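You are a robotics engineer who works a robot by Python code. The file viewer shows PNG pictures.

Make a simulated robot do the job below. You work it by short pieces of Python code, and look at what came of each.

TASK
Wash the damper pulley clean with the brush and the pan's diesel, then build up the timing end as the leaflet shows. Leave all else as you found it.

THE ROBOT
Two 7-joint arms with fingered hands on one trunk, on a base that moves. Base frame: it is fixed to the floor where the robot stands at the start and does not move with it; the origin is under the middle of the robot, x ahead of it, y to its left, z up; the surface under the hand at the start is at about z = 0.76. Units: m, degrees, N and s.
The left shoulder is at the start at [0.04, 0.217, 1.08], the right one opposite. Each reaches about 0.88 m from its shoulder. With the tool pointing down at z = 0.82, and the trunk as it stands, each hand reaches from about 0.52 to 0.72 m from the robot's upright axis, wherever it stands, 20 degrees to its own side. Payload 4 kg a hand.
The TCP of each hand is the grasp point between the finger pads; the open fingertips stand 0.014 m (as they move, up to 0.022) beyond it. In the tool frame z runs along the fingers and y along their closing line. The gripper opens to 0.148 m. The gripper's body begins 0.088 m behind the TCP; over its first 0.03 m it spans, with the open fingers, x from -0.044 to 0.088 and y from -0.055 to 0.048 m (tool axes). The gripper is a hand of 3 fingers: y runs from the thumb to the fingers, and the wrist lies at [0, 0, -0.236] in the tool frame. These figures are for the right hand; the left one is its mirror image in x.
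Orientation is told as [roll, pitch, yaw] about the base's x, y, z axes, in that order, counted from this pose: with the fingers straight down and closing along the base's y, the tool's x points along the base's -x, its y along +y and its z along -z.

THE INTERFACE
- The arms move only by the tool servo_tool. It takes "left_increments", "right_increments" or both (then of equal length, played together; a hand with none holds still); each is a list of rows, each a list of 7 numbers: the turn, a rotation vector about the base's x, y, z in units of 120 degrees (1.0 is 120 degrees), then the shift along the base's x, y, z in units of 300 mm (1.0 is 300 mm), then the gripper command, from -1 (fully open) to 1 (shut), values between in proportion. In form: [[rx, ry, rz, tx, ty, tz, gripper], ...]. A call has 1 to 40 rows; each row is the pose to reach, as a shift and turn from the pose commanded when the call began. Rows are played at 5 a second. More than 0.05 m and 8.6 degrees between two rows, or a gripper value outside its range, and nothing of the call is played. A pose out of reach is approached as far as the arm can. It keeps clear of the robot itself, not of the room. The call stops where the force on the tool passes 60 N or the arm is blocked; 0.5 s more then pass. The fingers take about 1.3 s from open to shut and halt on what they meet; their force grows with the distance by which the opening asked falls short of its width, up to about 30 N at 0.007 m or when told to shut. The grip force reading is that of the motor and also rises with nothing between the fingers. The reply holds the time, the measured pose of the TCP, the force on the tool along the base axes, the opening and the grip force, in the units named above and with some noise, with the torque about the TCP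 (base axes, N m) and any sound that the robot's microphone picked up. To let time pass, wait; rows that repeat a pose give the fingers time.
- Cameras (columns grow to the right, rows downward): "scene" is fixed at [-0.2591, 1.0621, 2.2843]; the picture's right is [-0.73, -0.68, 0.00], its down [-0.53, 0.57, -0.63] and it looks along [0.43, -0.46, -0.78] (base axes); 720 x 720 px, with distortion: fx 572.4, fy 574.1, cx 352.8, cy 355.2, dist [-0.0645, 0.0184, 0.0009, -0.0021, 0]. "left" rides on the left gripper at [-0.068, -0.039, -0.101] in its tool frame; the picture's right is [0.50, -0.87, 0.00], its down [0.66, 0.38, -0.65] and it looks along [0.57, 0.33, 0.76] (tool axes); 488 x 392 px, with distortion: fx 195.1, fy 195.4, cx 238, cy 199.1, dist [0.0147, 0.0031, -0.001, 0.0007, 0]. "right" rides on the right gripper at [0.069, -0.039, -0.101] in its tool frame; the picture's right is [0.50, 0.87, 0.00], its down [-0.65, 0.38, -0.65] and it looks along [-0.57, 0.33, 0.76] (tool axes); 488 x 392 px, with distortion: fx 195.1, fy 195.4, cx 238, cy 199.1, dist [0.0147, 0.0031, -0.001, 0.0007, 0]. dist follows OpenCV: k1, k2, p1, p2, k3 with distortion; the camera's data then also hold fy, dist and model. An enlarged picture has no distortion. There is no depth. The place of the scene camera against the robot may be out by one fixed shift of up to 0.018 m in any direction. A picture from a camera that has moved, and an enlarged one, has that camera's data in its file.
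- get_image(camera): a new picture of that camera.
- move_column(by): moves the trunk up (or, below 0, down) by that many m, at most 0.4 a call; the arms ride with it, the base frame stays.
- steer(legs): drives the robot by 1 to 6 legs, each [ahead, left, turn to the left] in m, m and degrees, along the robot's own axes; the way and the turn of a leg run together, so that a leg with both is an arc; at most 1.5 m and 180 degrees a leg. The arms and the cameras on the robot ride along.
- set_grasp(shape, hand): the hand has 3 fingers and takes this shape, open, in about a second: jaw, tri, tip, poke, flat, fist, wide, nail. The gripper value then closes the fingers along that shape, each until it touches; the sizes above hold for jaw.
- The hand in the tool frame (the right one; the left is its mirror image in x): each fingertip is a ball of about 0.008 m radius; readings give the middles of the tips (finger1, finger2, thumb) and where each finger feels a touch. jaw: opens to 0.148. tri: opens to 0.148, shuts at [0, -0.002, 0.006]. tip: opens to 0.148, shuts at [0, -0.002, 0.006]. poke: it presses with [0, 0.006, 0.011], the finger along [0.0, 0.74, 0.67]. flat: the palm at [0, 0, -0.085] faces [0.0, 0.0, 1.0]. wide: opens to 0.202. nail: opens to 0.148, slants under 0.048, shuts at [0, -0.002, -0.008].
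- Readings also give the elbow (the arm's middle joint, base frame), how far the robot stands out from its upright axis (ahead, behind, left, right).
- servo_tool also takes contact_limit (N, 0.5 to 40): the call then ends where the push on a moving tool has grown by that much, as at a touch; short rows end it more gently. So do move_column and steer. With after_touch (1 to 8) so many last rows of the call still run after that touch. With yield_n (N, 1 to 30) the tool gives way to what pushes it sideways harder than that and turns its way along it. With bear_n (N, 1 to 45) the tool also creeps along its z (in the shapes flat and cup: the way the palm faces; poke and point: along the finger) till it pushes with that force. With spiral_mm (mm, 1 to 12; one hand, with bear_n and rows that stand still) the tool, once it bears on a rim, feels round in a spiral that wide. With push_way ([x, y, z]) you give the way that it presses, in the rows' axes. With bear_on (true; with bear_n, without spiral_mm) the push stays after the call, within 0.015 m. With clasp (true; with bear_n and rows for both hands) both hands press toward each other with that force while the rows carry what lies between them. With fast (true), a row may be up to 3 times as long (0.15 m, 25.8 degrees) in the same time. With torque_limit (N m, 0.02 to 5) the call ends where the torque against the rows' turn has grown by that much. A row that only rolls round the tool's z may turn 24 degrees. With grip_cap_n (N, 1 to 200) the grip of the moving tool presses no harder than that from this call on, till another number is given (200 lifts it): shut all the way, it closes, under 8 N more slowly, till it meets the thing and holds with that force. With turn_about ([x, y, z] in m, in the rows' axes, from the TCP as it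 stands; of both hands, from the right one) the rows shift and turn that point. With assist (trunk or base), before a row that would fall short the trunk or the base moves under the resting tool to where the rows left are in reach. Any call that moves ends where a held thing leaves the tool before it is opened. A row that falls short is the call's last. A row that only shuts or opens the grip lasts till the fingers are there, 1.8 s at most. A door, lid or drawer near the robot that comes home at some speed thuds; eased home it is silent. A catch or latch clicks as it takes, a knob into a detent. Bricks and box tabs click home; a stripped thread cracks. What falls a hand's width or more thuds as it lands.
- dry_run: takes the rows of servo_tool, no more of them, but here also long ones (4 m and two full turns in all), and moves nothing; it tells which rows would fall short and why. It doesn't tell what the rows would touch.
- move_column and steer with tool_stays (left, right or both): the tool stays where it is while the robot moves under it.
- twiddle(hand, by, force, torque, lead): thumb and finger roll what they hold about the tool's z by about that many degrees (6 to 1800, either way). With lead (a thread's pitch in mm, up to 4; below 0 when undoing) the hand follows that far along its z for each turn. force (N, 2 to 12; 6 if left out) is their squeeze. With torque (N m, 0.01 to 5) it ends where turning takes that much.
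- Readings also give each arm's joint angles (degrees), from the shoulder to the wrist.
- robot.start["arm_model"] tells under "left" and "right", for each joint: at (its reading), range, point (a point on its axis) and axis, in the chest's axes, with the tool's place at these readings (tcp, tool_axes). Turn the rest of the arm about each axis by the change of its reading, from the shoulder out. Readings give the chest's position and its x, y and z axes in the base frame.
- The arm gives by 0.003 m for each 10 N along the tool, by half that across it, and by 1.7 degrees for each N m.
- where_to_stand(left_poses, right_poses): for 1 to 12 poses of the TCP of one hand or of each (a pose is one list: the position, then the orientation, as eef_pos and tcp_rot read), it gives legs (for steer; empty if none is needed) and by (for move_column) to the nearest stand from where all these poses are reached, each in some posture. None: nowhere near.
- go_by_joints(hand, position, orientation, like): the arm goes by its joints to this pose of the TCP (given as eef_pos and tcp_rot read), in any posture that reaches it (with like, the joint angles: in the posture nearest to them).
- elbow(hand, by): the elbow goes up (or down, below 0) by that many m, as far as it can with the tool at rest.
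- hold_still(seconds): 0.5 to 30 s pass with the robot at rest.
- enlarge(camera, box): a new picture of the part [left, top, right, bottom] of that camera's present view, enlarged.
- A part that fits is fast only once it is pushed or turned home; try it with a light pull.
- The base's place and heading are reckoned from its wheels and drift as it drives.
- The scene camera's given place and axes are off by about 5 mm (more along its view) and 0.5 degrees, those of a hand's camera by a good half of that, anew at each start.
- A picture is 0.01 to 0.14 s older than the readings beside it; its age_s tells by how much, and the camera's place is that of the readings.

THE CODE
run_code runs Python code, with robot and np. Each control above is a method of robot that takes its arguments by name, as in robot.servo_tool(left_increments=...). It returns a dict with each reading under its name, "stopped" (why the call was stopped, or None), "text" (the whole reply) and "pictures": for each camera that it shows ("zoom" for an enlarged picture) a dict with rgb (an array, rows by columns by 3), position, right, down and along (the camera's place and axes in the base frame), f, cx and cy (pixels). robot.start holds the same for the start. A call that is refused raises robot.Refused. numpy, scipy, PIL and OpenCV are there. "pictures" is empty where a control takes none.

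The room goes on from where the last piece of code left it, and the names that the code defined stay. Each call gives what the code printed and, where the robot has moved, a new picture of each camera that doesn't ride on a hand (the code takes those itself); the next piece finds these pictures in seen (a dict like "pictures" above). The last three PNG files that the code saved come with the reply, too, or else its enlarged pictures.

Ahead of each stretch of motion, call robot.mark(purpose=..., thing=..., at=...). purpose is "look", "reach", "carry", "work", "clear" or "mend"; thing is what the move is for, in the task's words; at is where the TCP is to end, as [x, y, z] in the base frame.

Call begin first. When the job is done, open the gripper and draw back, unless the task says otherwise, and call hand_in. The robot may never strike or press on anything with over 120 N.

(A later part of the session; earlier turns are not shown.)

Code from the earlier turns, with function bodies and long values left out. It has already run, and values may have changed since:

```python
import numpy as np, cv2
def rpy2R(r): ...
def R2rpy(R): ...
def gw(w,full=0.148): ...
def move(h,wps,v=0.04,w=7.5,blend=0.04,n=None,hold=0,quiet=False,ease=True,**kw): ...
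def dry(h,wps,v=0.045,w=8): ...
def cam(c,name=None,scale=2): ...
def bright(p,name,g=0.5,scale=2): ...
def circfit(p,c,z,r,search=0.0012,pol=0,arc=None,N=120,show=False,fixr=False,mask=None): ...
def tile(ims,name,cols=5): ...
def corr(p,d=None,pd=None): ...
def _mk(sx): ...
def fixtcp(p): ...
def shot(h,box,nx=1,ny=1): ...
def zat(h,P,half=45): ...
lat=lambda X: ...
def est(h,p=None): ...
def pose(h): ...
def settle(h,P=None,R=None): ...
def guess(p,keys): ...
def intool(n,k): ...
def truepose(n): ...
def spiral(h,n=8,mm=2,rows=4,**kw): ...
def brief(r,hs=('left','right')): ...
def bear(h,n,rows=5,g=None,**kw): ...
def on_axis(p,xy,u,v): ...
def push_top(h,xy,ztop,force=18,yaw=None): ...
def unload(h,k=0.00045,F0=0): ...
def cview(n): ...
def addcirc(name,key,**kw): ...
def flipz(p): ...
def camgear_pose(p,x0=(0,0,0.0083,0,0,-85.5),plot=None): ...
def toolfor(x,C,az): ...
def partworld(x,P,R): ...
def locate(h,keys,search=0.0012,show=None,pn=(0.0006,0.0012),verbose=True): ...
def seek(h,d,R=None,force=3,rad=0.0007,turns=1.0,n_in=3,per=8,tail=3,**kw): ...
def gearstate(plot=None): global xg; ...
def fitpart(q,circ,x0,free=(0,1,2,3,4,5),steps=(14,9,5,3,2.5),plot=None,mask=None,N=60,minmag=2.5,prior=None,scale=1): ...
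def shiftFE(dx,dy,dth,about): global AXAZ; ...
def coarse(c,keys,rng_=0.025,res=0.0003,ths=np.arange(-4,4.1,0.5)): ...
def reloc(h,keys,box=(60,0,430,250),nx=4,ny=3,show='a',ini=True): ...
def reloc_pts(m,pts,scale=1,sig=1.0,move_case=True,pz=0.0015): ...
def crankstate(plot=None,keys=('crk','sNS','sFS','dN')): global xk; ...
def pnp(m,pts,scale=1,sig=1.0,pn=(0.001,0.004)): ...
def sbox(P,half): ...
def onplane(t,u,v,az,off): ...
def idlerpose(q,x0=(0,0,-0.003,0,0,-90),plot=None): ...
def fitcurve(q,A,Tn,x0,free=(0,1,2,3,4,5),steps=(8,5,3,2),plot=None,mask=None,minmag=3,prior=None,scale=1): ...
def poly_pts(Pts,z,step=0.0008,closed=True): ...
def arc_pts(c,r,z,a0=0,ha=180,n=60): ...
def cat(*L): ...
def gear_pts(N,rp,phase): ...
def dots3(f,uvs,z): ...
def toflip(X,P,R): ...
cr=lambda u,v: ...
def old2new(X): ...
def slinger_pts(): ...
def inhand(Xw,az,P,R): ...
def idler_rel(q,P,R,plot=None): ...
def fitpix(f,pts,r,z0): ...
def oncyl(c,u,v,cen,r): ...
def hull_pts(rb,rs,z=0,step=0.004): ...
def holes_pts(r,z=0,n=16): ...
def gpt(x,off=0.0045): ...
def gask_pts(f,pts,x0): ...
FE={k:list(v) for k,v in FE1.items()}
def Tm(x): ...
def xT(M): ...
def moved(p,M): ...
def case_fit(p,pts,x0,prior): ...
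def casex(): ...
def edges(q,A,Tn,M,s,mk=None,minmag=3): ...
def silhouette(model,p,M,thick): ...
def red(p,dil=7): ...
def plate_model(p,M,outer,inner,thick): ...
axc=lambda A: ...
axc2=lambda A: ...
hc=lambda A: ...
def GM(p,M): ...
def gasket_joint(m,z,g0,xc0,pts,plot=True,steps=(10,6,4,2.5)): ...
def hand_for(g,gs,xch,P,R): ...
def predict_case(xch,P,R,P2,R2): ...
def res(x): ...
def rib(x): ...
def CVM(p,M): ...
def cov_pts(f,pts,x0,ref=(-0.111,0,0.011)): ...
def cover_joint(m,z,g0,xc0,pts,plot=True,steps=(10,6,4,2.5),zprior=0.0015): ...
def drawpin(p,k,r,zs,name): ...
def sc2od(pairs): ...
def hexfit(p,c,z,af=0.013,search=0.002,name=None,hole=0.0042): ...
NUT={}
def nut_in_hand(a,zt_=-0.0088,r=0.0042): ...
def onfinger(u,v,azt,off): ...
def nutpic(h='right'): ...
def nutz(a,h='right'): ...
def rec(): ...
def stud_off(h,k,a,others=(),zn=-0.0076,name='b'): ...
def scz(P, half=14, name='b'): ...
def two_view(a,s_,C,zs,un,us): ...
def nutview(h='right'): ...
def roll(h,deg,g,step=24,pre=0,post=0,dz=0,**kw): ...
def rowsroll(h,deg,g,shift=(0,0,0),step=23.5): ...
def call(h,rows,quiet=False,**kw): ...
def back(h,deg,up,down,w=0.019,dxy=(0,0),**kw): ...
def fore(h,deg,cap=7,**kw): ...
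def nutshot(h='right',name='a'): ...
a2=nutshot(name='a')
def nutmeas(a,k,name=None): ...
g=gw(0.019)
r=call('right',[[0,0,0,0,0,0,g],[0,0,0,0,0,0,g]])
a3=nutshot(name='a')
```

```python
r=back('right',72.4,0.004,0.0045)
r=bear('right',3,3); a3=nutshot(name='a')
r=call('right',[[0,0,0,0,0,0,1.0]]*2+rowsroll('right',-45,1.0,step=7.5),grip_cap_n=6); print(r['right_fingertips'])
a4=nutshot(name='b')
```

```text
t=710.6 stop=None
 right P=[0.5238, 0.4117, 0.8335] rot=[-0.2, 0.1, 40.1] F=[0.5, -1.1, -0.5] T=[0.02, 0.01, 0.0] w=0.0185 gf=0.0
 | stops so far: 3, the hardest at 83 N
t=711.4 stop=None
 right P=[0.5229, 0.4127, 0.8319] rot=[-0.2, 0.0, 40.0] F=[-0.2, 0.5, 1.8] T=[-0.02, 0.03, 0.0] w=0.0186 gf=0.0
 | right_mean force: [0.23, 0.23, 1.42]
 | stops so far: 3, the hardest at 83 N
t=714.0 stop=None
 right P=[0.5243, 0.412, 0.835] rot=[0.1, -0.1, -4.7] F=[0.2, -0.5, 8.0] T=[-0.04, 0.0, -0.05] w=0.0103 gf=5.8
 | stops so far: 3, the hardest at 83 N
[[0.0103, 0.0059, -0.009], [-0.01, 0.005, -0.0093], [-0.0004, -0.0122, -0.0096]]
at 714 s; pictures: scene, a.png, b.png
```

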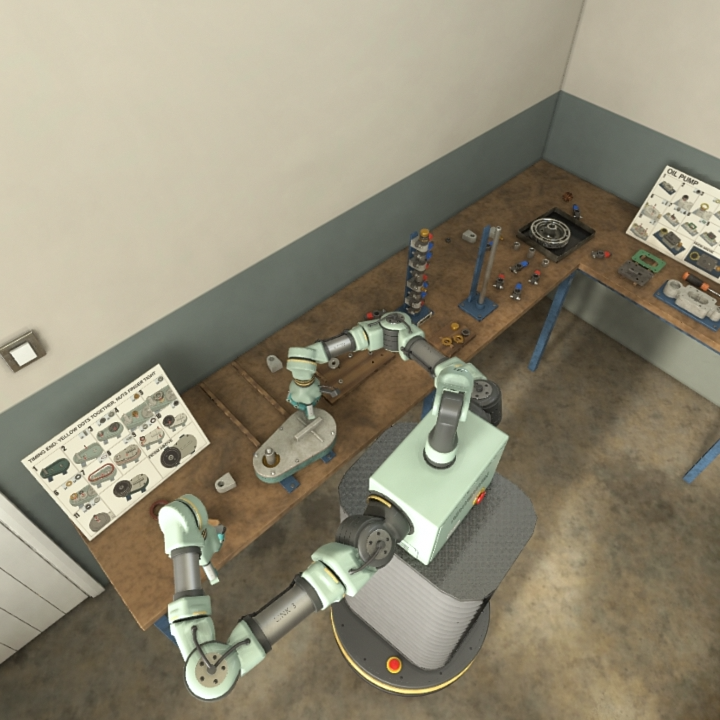

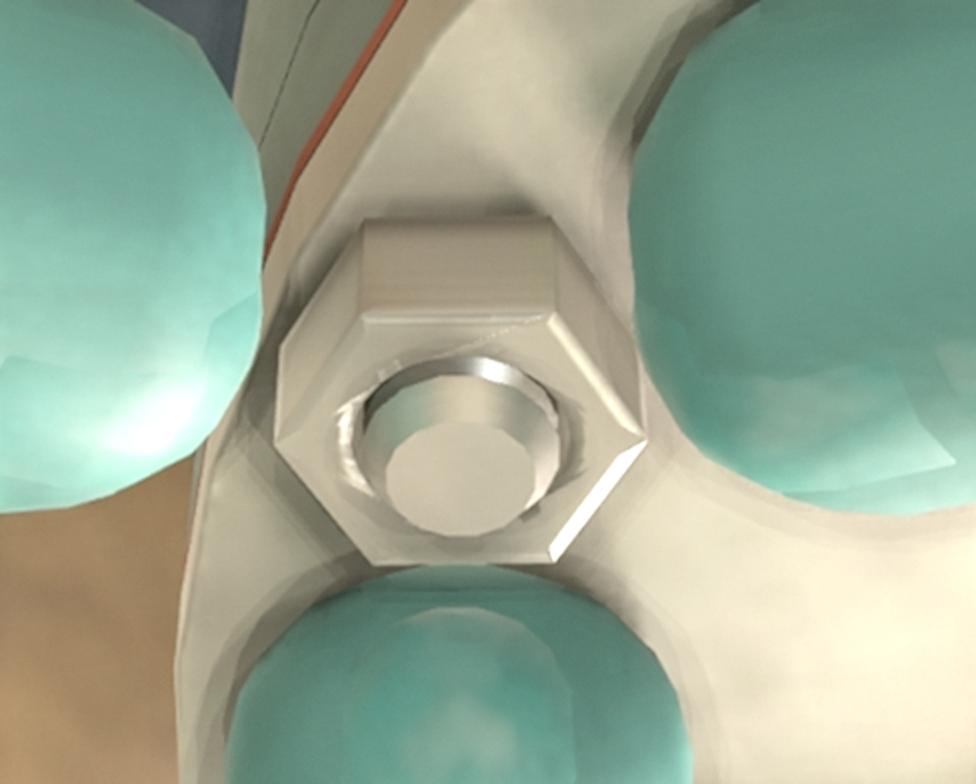

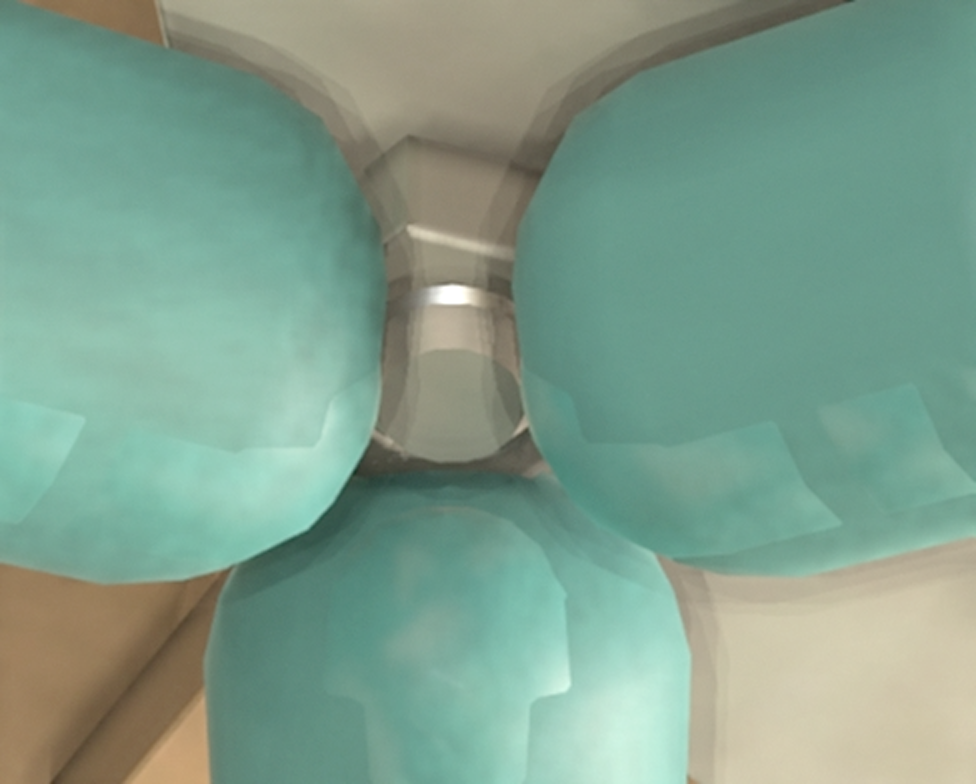

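```python
r=back('right',43,0.004,0.004); a3=nutshot(name='a'); s_,so,az=nutmeas(a3,'sFB')
r=call('right',[[0,0,0,0,0,0,1.0]]*2,grip_cap_n=5,bear_n=5)
r=call('right',[[0,0,0,0,0,0,1.0]]*3,grip_cap_n=14,bear_n=20); print(r['right_fingertips'])
a3=nutshot(name='a')
r=call('right',rowsroll('right',-28,1.0,step=4),bear_n=20,torque_limit=0.5); print(r['right_fingertips'])
a4=nutshot(name='b')
```

```text
t=717.2 stop=None
 right P=[0.5231, 0.4123, 0.8324] rot=[0.1, 0.2, 38.3] F=[-1.1, 0.6, 2.4] T=[0.02, 0.03, 0.0] w=0.0187 gf=0.1
 | stops so far: 3, the hardest at 83 N
stud [0.523  0.4101 0.8436] r 0.00293 0.91 stands out 2.27 mm flats 9.2 hand yaw 38.4
t=718.7 stop=None
 right P=[0.5227, 0.4112, 0.8348] rot=[-0.2, 0.0, 38.2] F=[-0.4, -0.1, 8.6] T=[-0.02, 0.0, 0.01] w=0.0089 gf=5.0
 | right_mean force: [-0.61, -0.1, 7.5]
 | stops so far: 3, the hardest at 83 N
t=720.2 stop=stopped in row 3 (right hand): the held thing left the tool; the commanded pose is now the measured one
 right P=[0.5268, 0.4135, 0.838] rot=[-0.1, -0.1, 38.1] F=[1.9, 0.6, 19.1] T=[0.08, 0.05, -0.02] w=0.0058 gf=6.7
 | right_mean force: [0.57, -2.78, 16.16]
 | stops so far: 3, the hardest at 83 N
[[0.0037, 0.0021, -0.0115], [-0.0058, 0.003, -0.0094], [0.0008, -0.0107, -0.0099]]
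t=722.3 stop=None
 right P=[0.5259, 0.4141, 0.8359] rot=[0.2, -0.6, 10.3] F=[-0.5, -3.7, 17.4] T=[-0.1, 0.04, 0.03] w=0.0053 gf=13.8
 | stops so far: 3, the hardest at 83 N
[[-0.006, -0.0026, -0.0175], [-0.0062, 0.0099, -0.0108], [0.0003, -0.0097, -0.0117]]
at 722 s; pictures: scene, a.png, b.png
```

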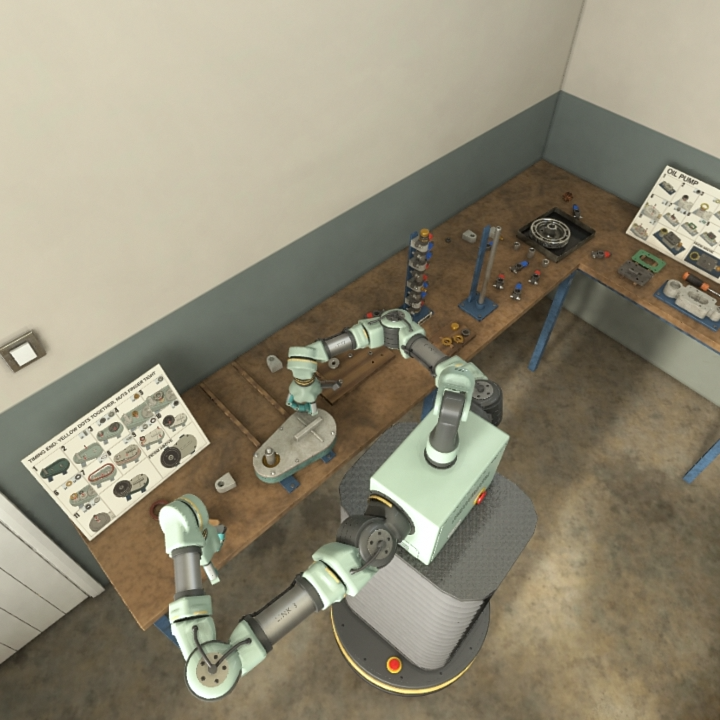

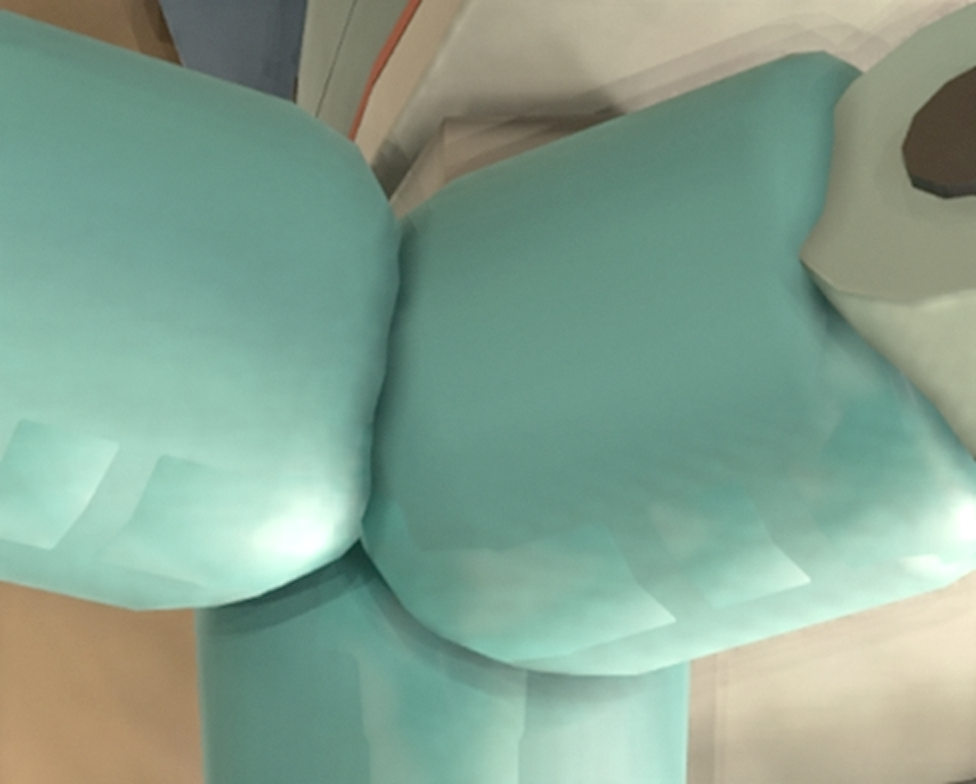

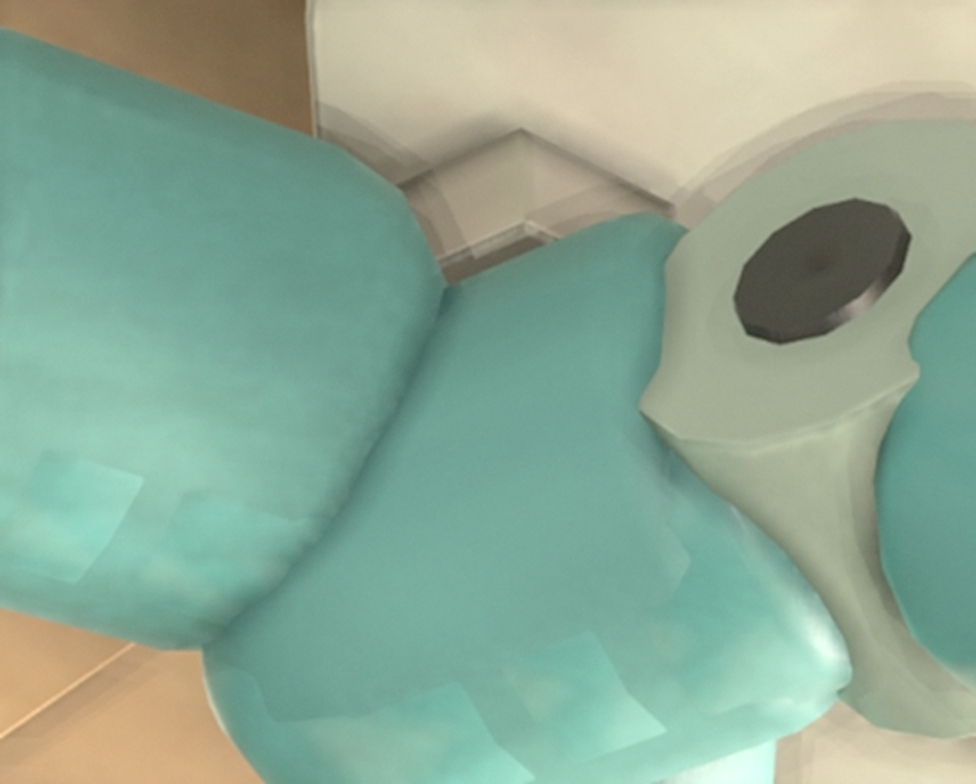

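```python
robot.mark(purpose='clear',thing='small nut',at=[0.523,0.412,0.85])
g=gw(0.024)
r=call('right',[[0,0,0,0,0,0.005/0.3,1.0],[0,0,0,-0.002/0.3,-0.001/0.3,0.009/0.3,g],[0,0,0,-0.002/0.3,-0.001/0.3,0.012/0.3,g]],grip_cap_n=6)
a3=shot('right',[238-30,199.1-45,238+30,199.1+3]); bright(a3,'a',0.7); s_,so,az=nutmeas(a3,'sFB','hx'); print(r['right_fingertips'],r['right_joint angles'])
```

```text
t=723.6 stop=None
 right P=[0.5225, 0.4134, 0.8393] rot=[-0.2, -0.3, 10.2] F=[-0.2, 0.0, 0.1] T=[-0.02, 0.01, 0.0] w=0.0235 gf=0.0
 | stops so far: 3, the hardest at 83 N
stud [0.5235 0.4126 0.8436] r 0.00295 0.84 stands out 2.35 mm flats 15.6 hand yaw 10.2
[[0.0174, 0.01, -0.0076], [-0.0165, 0.0101, -0.0083], [0.0004, -0.0209, -0.0086]] [78.1, 23.5, -85.0, 94.4, -137.2, 110.5, 113.1]
at 724 s; pictures: scene, a.png, hx.png
```

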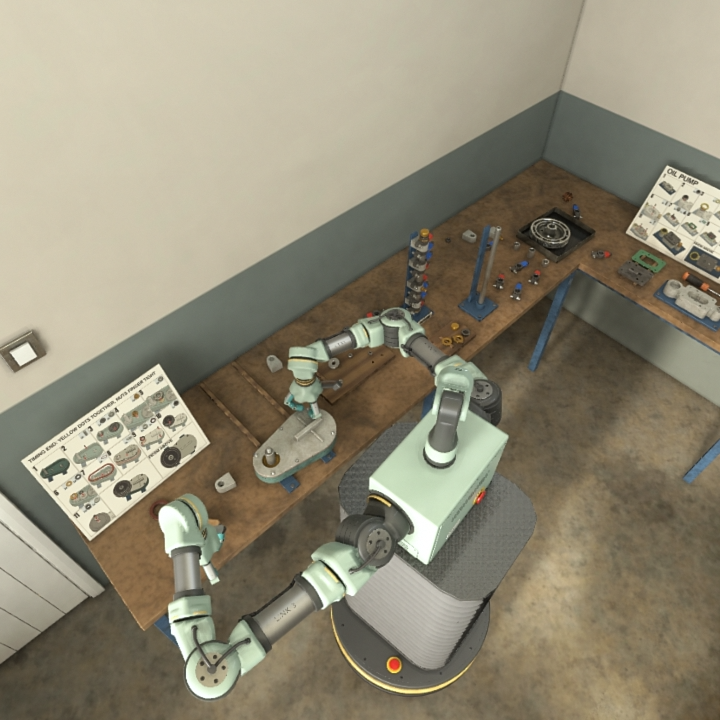

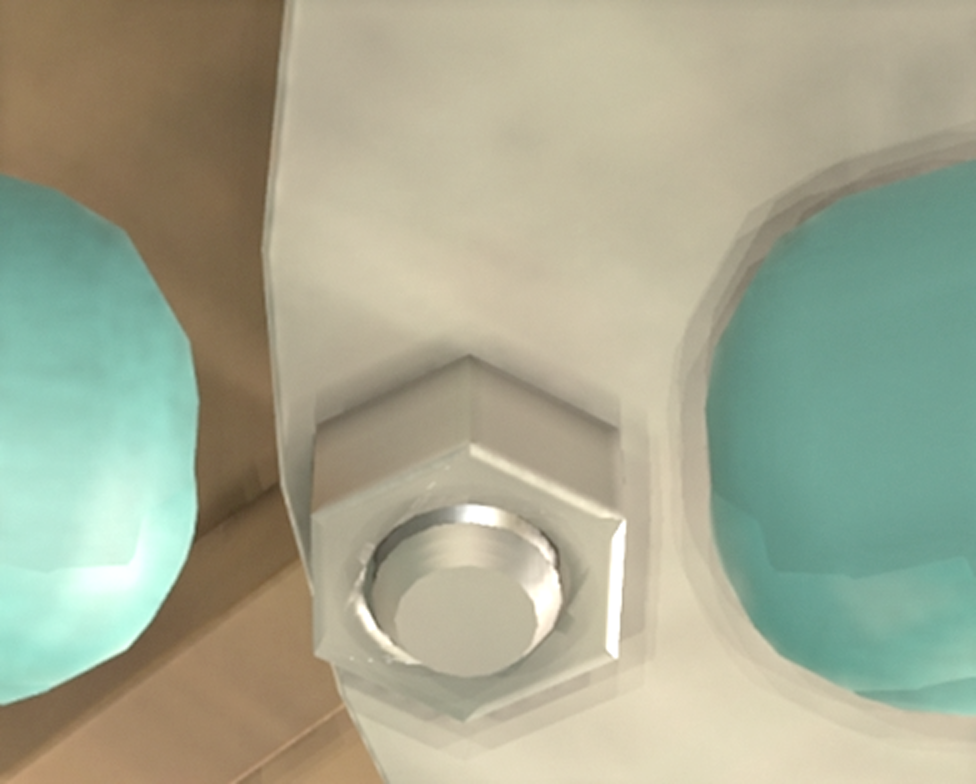

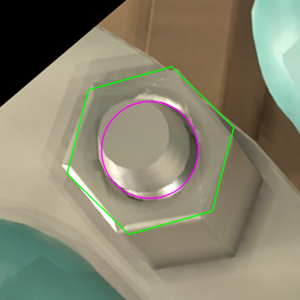

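```python
def nut_reach(k,yaw,via,h='right'):
    Pn,an_=NUT[k]; robot.mark(purpose='reach',thing='small nut',at=[float(Pn[0]),float(Pn[1]),0.775]); g=gw(0.022)
    r=move(h,[(p,[0,0,y],g) for p,y in via]+[([Pn[0],Pn[1]+0.001,0.815],[0,0,yaw],g),([Pn[0],Pn[1]+0.001,0.793],[0,0,yaw],g)],v=0.045,w=8.3,blend=0.03)
    a=zat(h,Pn,30); c,az,v=hexfit(corr(a),Pn,0.782,search=0.004,name='hx'); print(c.round(4),round(az,1),a['tcp'][0].round(4)); return a,c,az
def nut_take(a,c,yaw,h='right',surf=0.7765):
    settle(h,*a['tcp'])
    r=move(h,[([c[0],c[1],surf+0.0005],[0,0,yaw],gw(0.021))],v=0.010,contact_limit=4,quiet=True)
    r=bear(h,4.5,4)
    if r[h+'_ft_force'][2]<2: r=bear(h,4.5,3)
    r=bear(h,3,3,g=1.0,grip_cap_n=2.5); r=bear(h,13,3)
    robot.mark(purpose='carry',thing='small nut',at=[float(x) for x in TARGET])
    r=call(h,[[0,0,0,0,0,z/0.3,1.0] for z in (0.004,0.010,0.018)])
    a=nutpic(h); print('   edges',[(float(x),y) for x,y in nutz(a,h) if y>20]); bright(a,'b',0.8,1); return r
P,R=pose('right')
a,c,az=nut_reach('n3',52.2,[(P+[0,-0.002,0.022],12),([0.532,0.33,0.865],35)])
q=cam('right'); bright(q,'r',0.9)
```

```text
t=725.6 stop=None
 right P=[0.5408, 0.2369, 0.7938] rot=[0.1, 0.2, 52.2] F=[1.0, -0.2, 1.2] T=[0.0, -0.02, 0.0] w=0.0227 gf=0.0
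 | stops so far: 3, the hardest at 83 N
[0.5405 0.239  0.782 ] 22.8 [0.5411 0.2362 0.7927]
at 726 s; pictures: scene, hx.png, r.png
```

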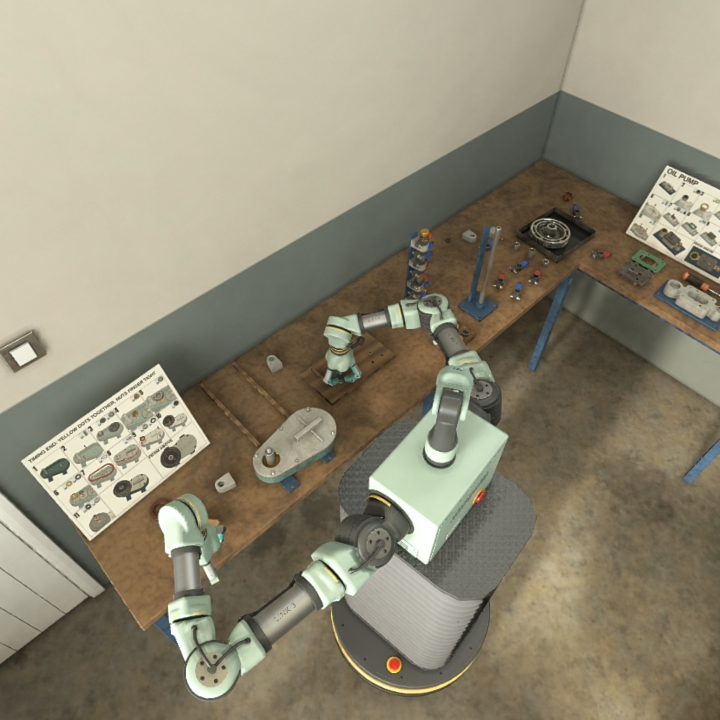

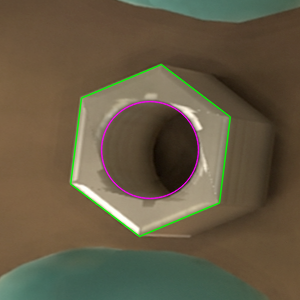

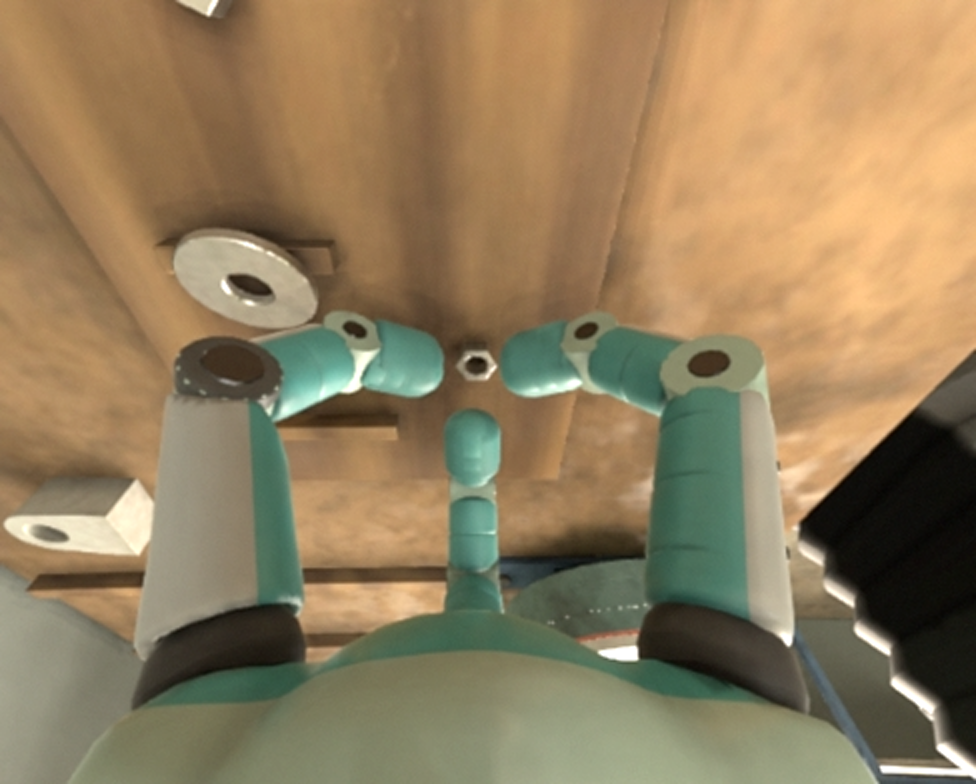

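```python
WPIC=[zat('right',np.array([0.603,0.1944,0.784]),50)]; bright(WPIC[0],'w',0.9)
TARGET=np.array(FE['sNB'][:3])
r=nut_take(a,c-[0,0.0005,0],52.6)
```

```text
t=728.3 stop=None
 right P=[0.5401, 0.2386, 0.7754] rot=[0.3, -0.1, 52.6] F=[-0.3, 0.4, 3.5] T=[-0.05, -0.02, -0.01] w=0.0213 gf=0.0
 | right_mean force: [-0.22, -0.23, 2.7]
 | right_touch: [[0.0146, 0.0078, -0.0014], [-0.0154, 0.0082, -0.0007], [0.0001, -0.0182, -0.001]]
 | stops so far: 3, the hardest at 83 N
t=729.6 stop=None
 right P=[0.5393, 0.2384, 0.7752] rot=[0.3, 0.0, 52.6] F=[0.3, 0.3, 2.8] T=[0.01, 0.03, -0.02] w=0.0122 gf=3.2
 | right_mean force: [0.47, -0.01, 3.39]
 | right_touch: [[0.008, 0.0034, -0.0052], [-0.0076, 0.0045, -0.006], [0.0002, -0.0101, -0.0046]]
 | stops so far: 3, the hardest at 83 N
t=730.3 stop=None
 right P=[0.5402, 0.239, 0.7747] rot=[0.2, -0.1, 52.4] F=[-1.6, -1.0, 12.3] T=[0.01, 0.0, 0.01] w=0.0128 gf=3.0
 | right_mean force: [-1.26, -0.42, 7.68]
 | right_touch: [[0.0089, 0.0048, -0.0037], [-0.009, 0.0049, -0.0046], [-0.0006, -0.0105, -0.0036]]
 | stops so far: 3, the hardest at 83 N
t=731.5 stop=None
 right P=[0.541, 0.2383, 0.7879] rot=[0.2, 0.1, 52.6] F=[-0.1, -0.2, 0.4] T=[-0.01, 0.02, 0.0] w=0.0120 gf=2.5
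 | right_touch: [[0.0055, 0.0026, -0.0073], [-0.0056, 0.0025, -0.0059], [-0.0006, -0.0069, -0.0064]]
 | stops so far: 3, the hardest at 83 N
   edges [(-1.0, 40), (-10.1, 50)]
at 731 s; pictures: scene, w.png, b.png
```

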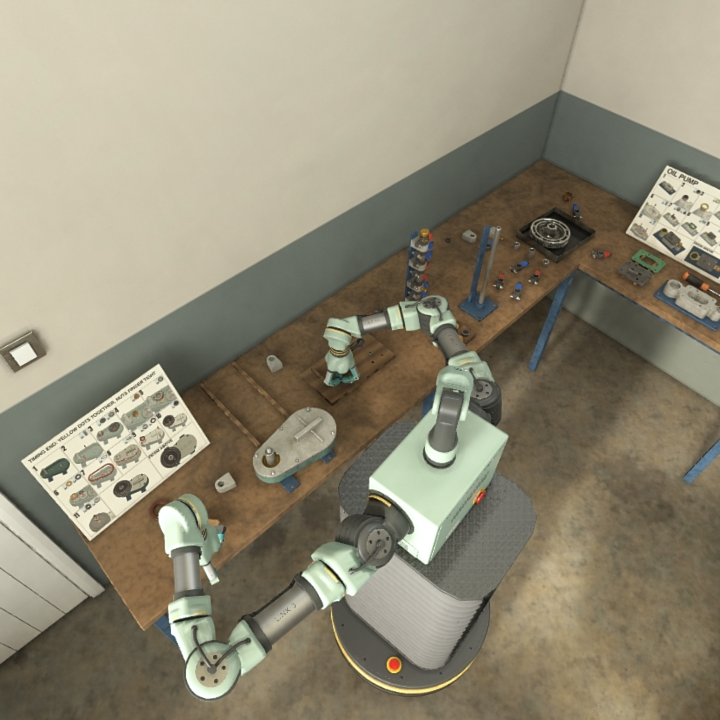

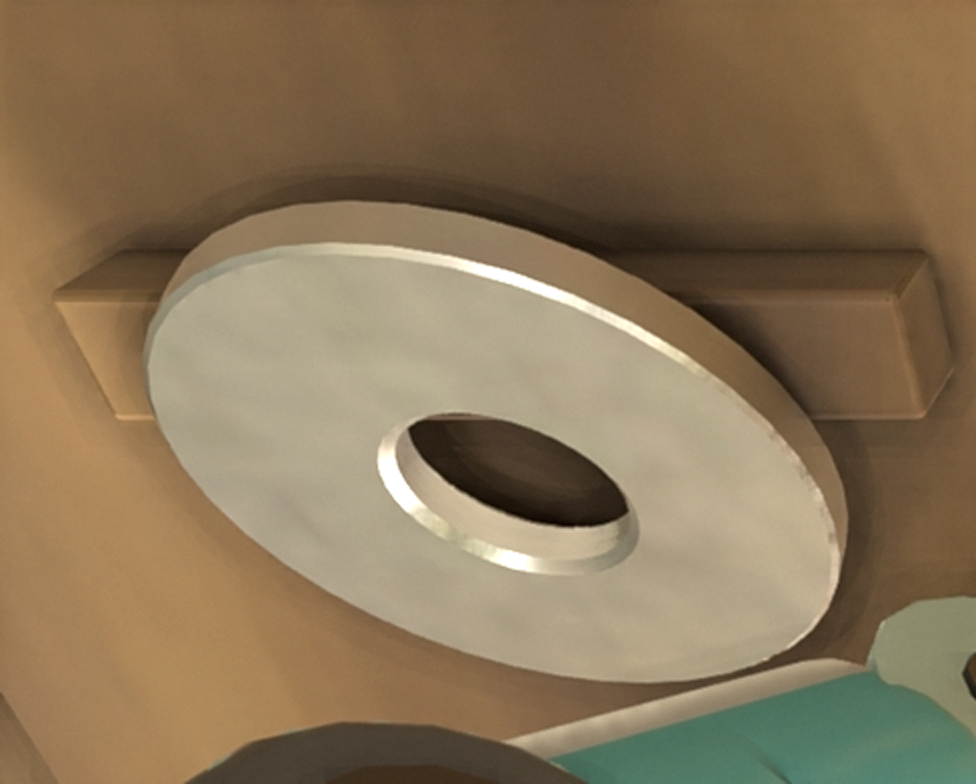

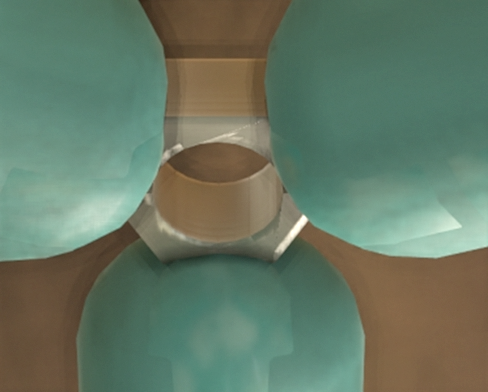

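```python
S=np.array(FE['sNB'][:3]); P,R=pose('right'); yaw=161
wp=[(P+[-0.004,0.006,0.04],[0,0,62],1.0),([0.47,0.33,0.868],[0,0,110],1.0),([S[0],S[1]-0.006,0.866],[0,0,yaw-3],1.0),([S[0],S[1],0.856],[0,0,yaw],1.0)]
rr=dry('right',wp)
if 'every row' in rr['text']:
    r=move('right',wp,v=0.035,w=8.3,blend=0.03); print(r['right_joint angles'])
    a=zat('right',S+[0,0,0.008],30); s_,r_,C=stud_off('right','sNB',a,zn=-0.0078,name='a'); zs=scz(S+[0,0,0.008])
```

```text
dry: every row is in reach
right fingertips at the last pose, as now bent (base frame): [[0.417, 0.42, 0.863], [0.396, 0.427, 0.864], [0.413, 0.441, 0.863]]
t=734.9 stop=None
 right P=[0.4095, 0.4305, 0.8547] rot=[0.2, -0.3, 160.5] F=[-0.5, 0.3, 0.4] T=[0.03, -0.02, 0.03] w=0.0120 gf=2.7
 | right_touch: [[0.0055, 0.0035, -0.0066], [-0.006, 0.0025, -0.0073], [-0.0002, -0.0069, -0.0066]]
 | stops so far: 3, the hardest at 83 N
[91.6, 24.4, -103.0, 119.4, -122.9, 93.9, -4.7]
nut in hand [-0.07 -0.97 -7.8 ] 0.72 stud [0.4127 0.4275 0.8436] r 0.00292 0.82 offset mm [  2.71  -2.02 -19.42]
at 735 s; pictures: scene, a.png, b.png
```

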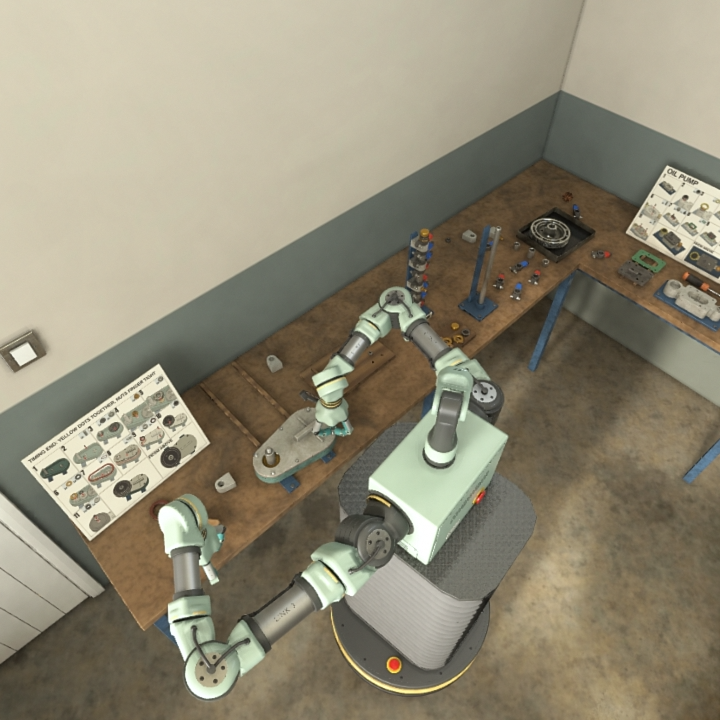

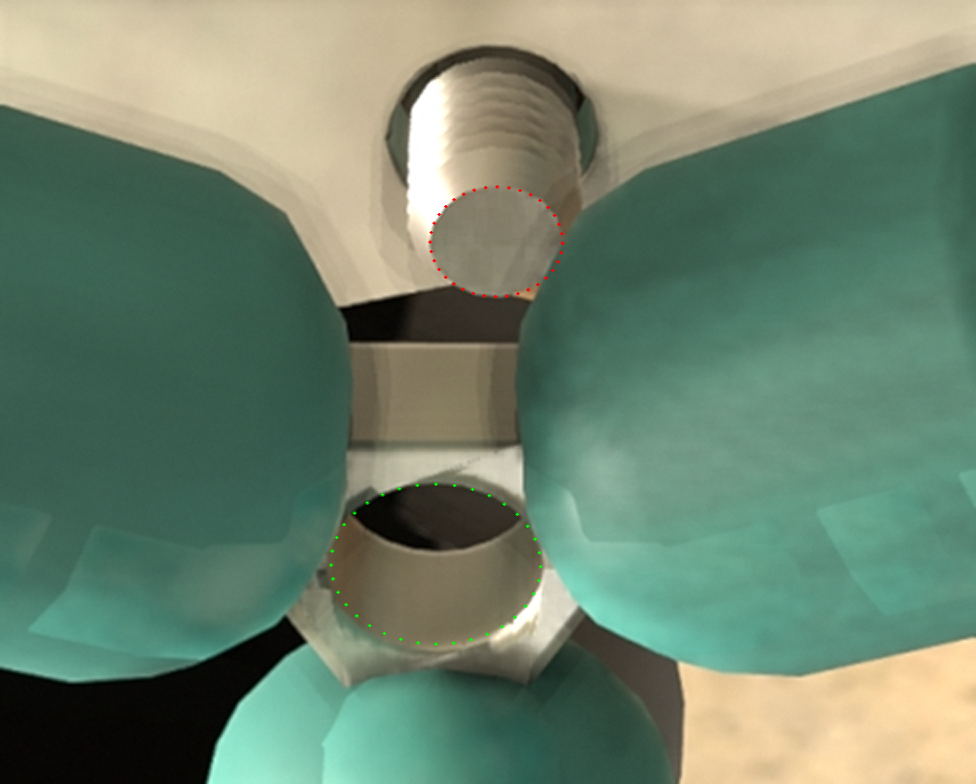

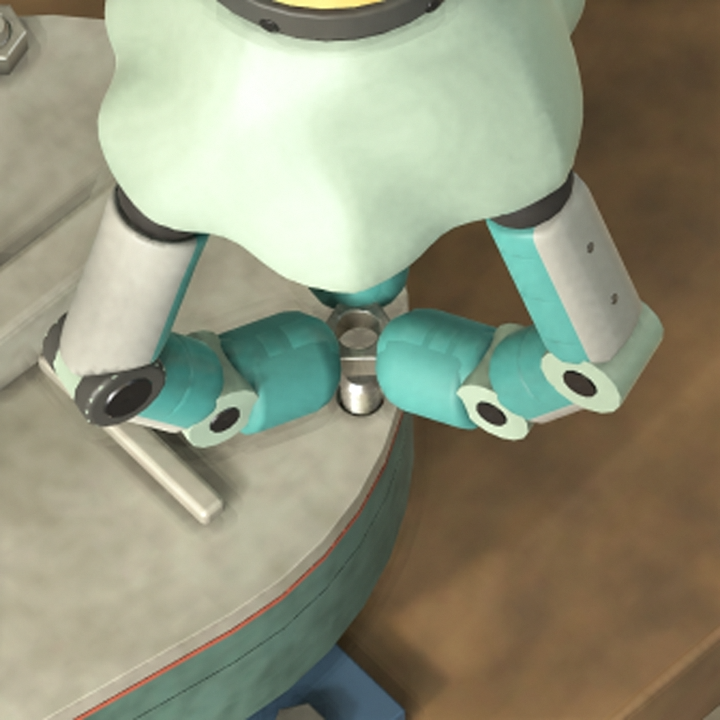

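```python
d=two_view(a,s_,C,zs,np.array([358.5,331]),np.array([358.5,376]))
P,R=a['tcp']; settle('right',P,R)
r=move('right',[(P+[d[0],d[1],d[2]+0.007+0.003],rpy2R([0,0,161]),1.0)],v=0.008)
a2=nutshot(name='a'); print(a2['tcp'][0]-P); zs=scz(S+[0,0,0.008],10)
```

```text
k 0.011215266686995276 res [-2.6  2.1] offset [  1.83  -2.19 -20.73]
t=736.0 stop=None
 right P=[0.41, 0.4258, 0.8435] rot=[-0.1, -0.1, 161.2] F=[-0.2, -0.1, -0.5] T=[0.01, -0.04, -0.01] w=0.0120 gf=2.4
 | right_touch: [[0.0054, 0.0033, -0.0072], [-0.0064, 0.0033, -0.0065], [-0.0003, -0.0069, -0.0065]]
 | stops so far: 3, the hardest at 83 N
[ 0.00049708 -0.00320581 -0.01367688]
at 736 s; pictures: scene, a.png, b.png
```

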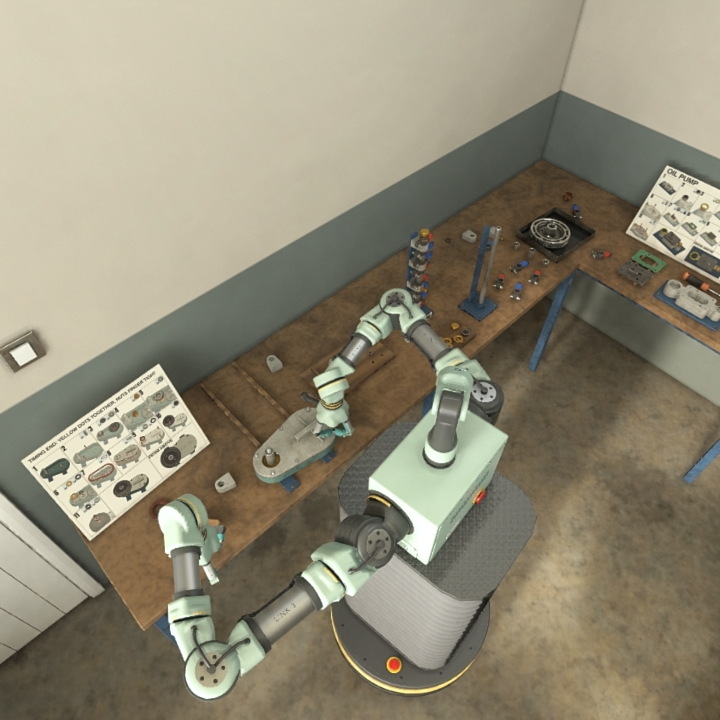

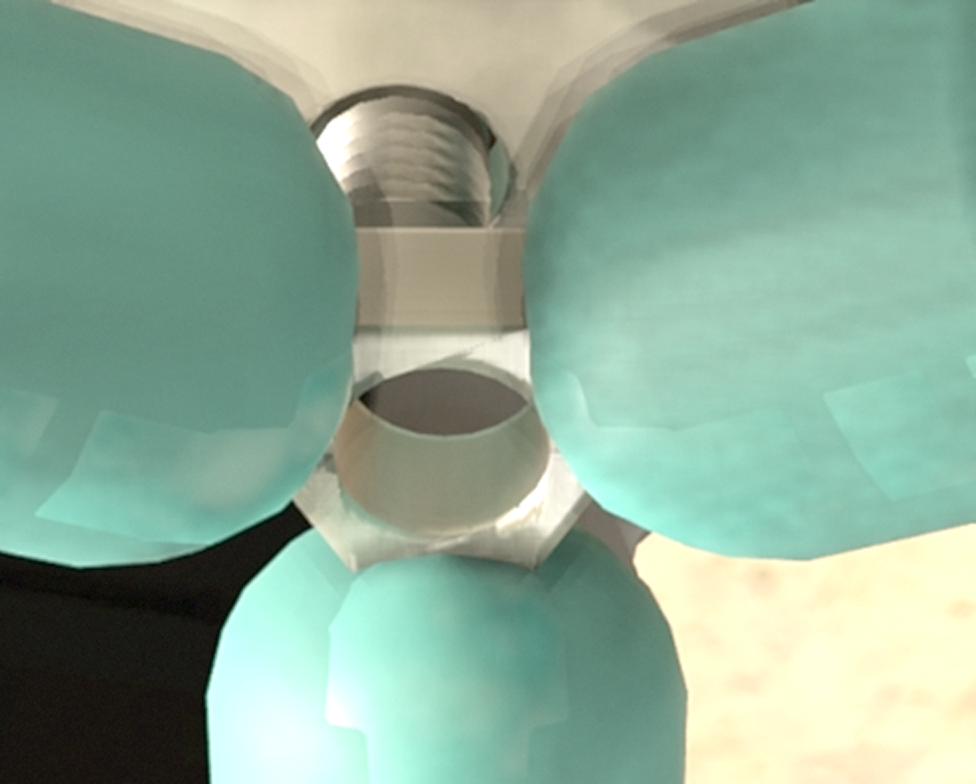

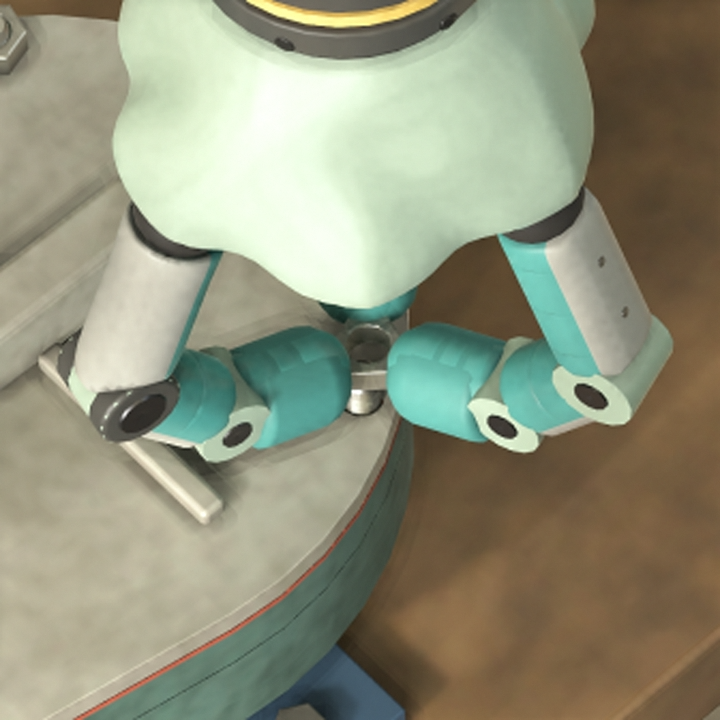

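```python
r=call('right',[[0,0,0,0.0012/0.3,0.0020/0.3,0,1.0]]*2)
a2=nutshot(name='a'); zs=scz(S+[0,0,0.008],10)
```

```text
t=736.7 stop=None
 right P=[0.4109, 0.4285, 0.8437] rot=[-0.1, -0.1, 161.2] F=[0.0, -0.4, 0.3] T=[0.02, 0.02, -0.03] w=0.0120 gf=2.8
 | right_touch: [[0.0056, 0.003, -0.0062], [-0.0061, 0.0036, -0.0072], [-0.0001, -0.0072, -0.007]]
 | stops so far: 3, the hardest at 83 N
at 737 s; pictures: scene, a.png, b.png
```

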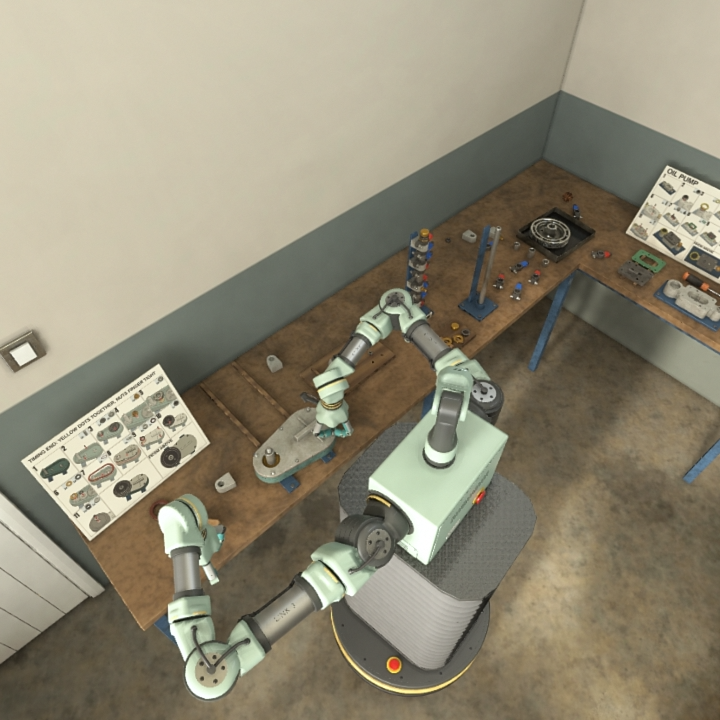

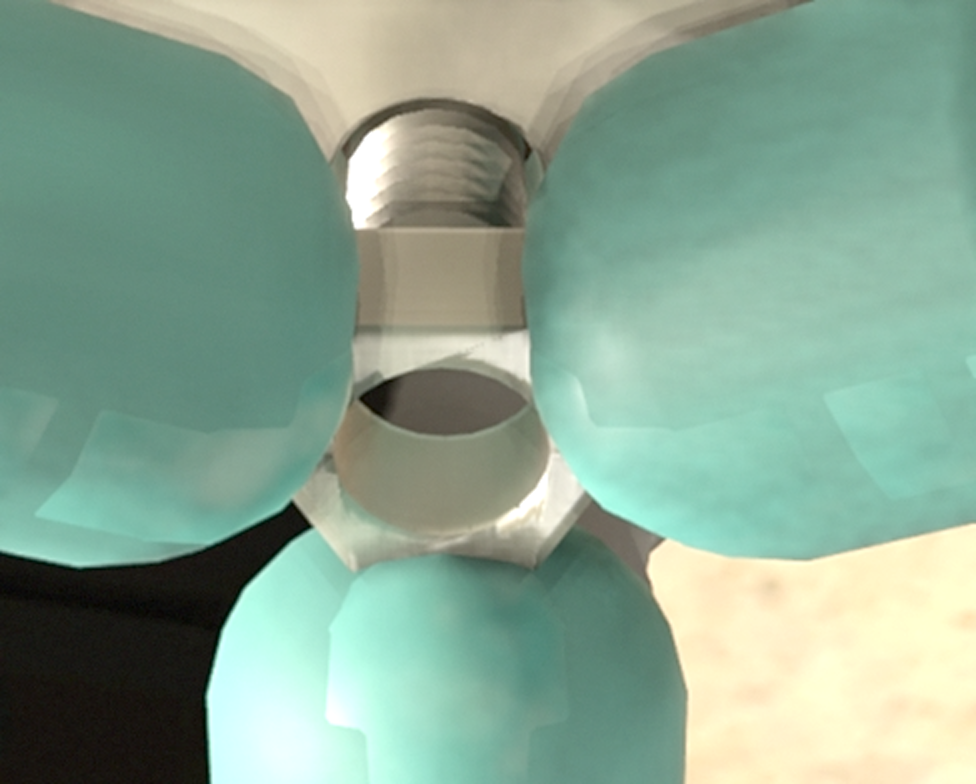

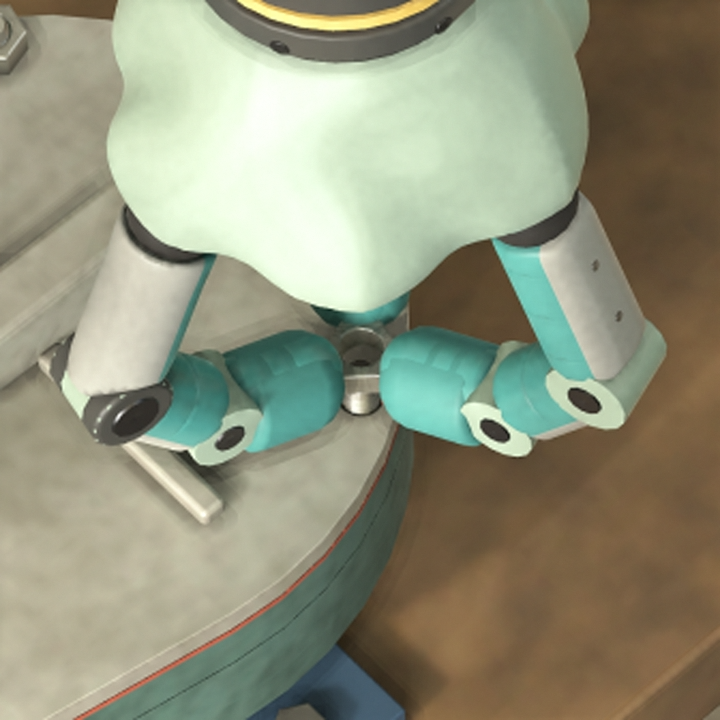

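```python
r=call('right',[[0,0,0,0.0003/0.3,0.0003/0.3,0,1.0]]*5,bear_n=3)
a2=nutshot(name='a'); ims=[np.asarray(a2['rgb'])]
if a2['tcp'][0][2]<0.8425:
    robot.mark(purpose='work',thing='small nut',at=[0.410,0.428,0.836])
    r=call('right',rowsroll('right',-120,1.0,step=20),bear_n=3,grip_cap_n=4)
    a2=nutshot(name='a'); ims.append(np.asarray(a2['rgb'])); tile(ims,'b',2)
```

```text
t=738.1 stop=None
 right P=[0.4106, 0.4283, 0.8385] rot=[-0.1, -0.1, 161.2] F=[-0.2, -0.1, 0.5] T=[0.0, 0.01, -0.03] w=0.0121 gf=2.6
 | right_mean force: [-0.04, -0.05, -0.01]
 | right_touch: [[0.0062, 0.0017, -0.0067], [-0.0061, 0.0022, -0.0069], [0.0002, -0.0085, -0.0068]]
 | stops so far: 3, the hardest at 83 N
t=740.0 stop=None
 right P=[0.4109, 0.4284, 0.8362] rot=[0.2, 0.1, 41.2] F=[-1.9, -0.7, 3.4] T=[-0.02, 0.0, 0.0] w=0.0111 gf=3.8
 | right_touch: [[0.0058, 0.0026, -0.0069], [-0.0052, 0.0024, -0.007], [0.0009, -0.0074, -0.0072]]
 | stops so far: 3, the hardest at 83 N
at 740 s; pictures: scene, a.png, b.png
```

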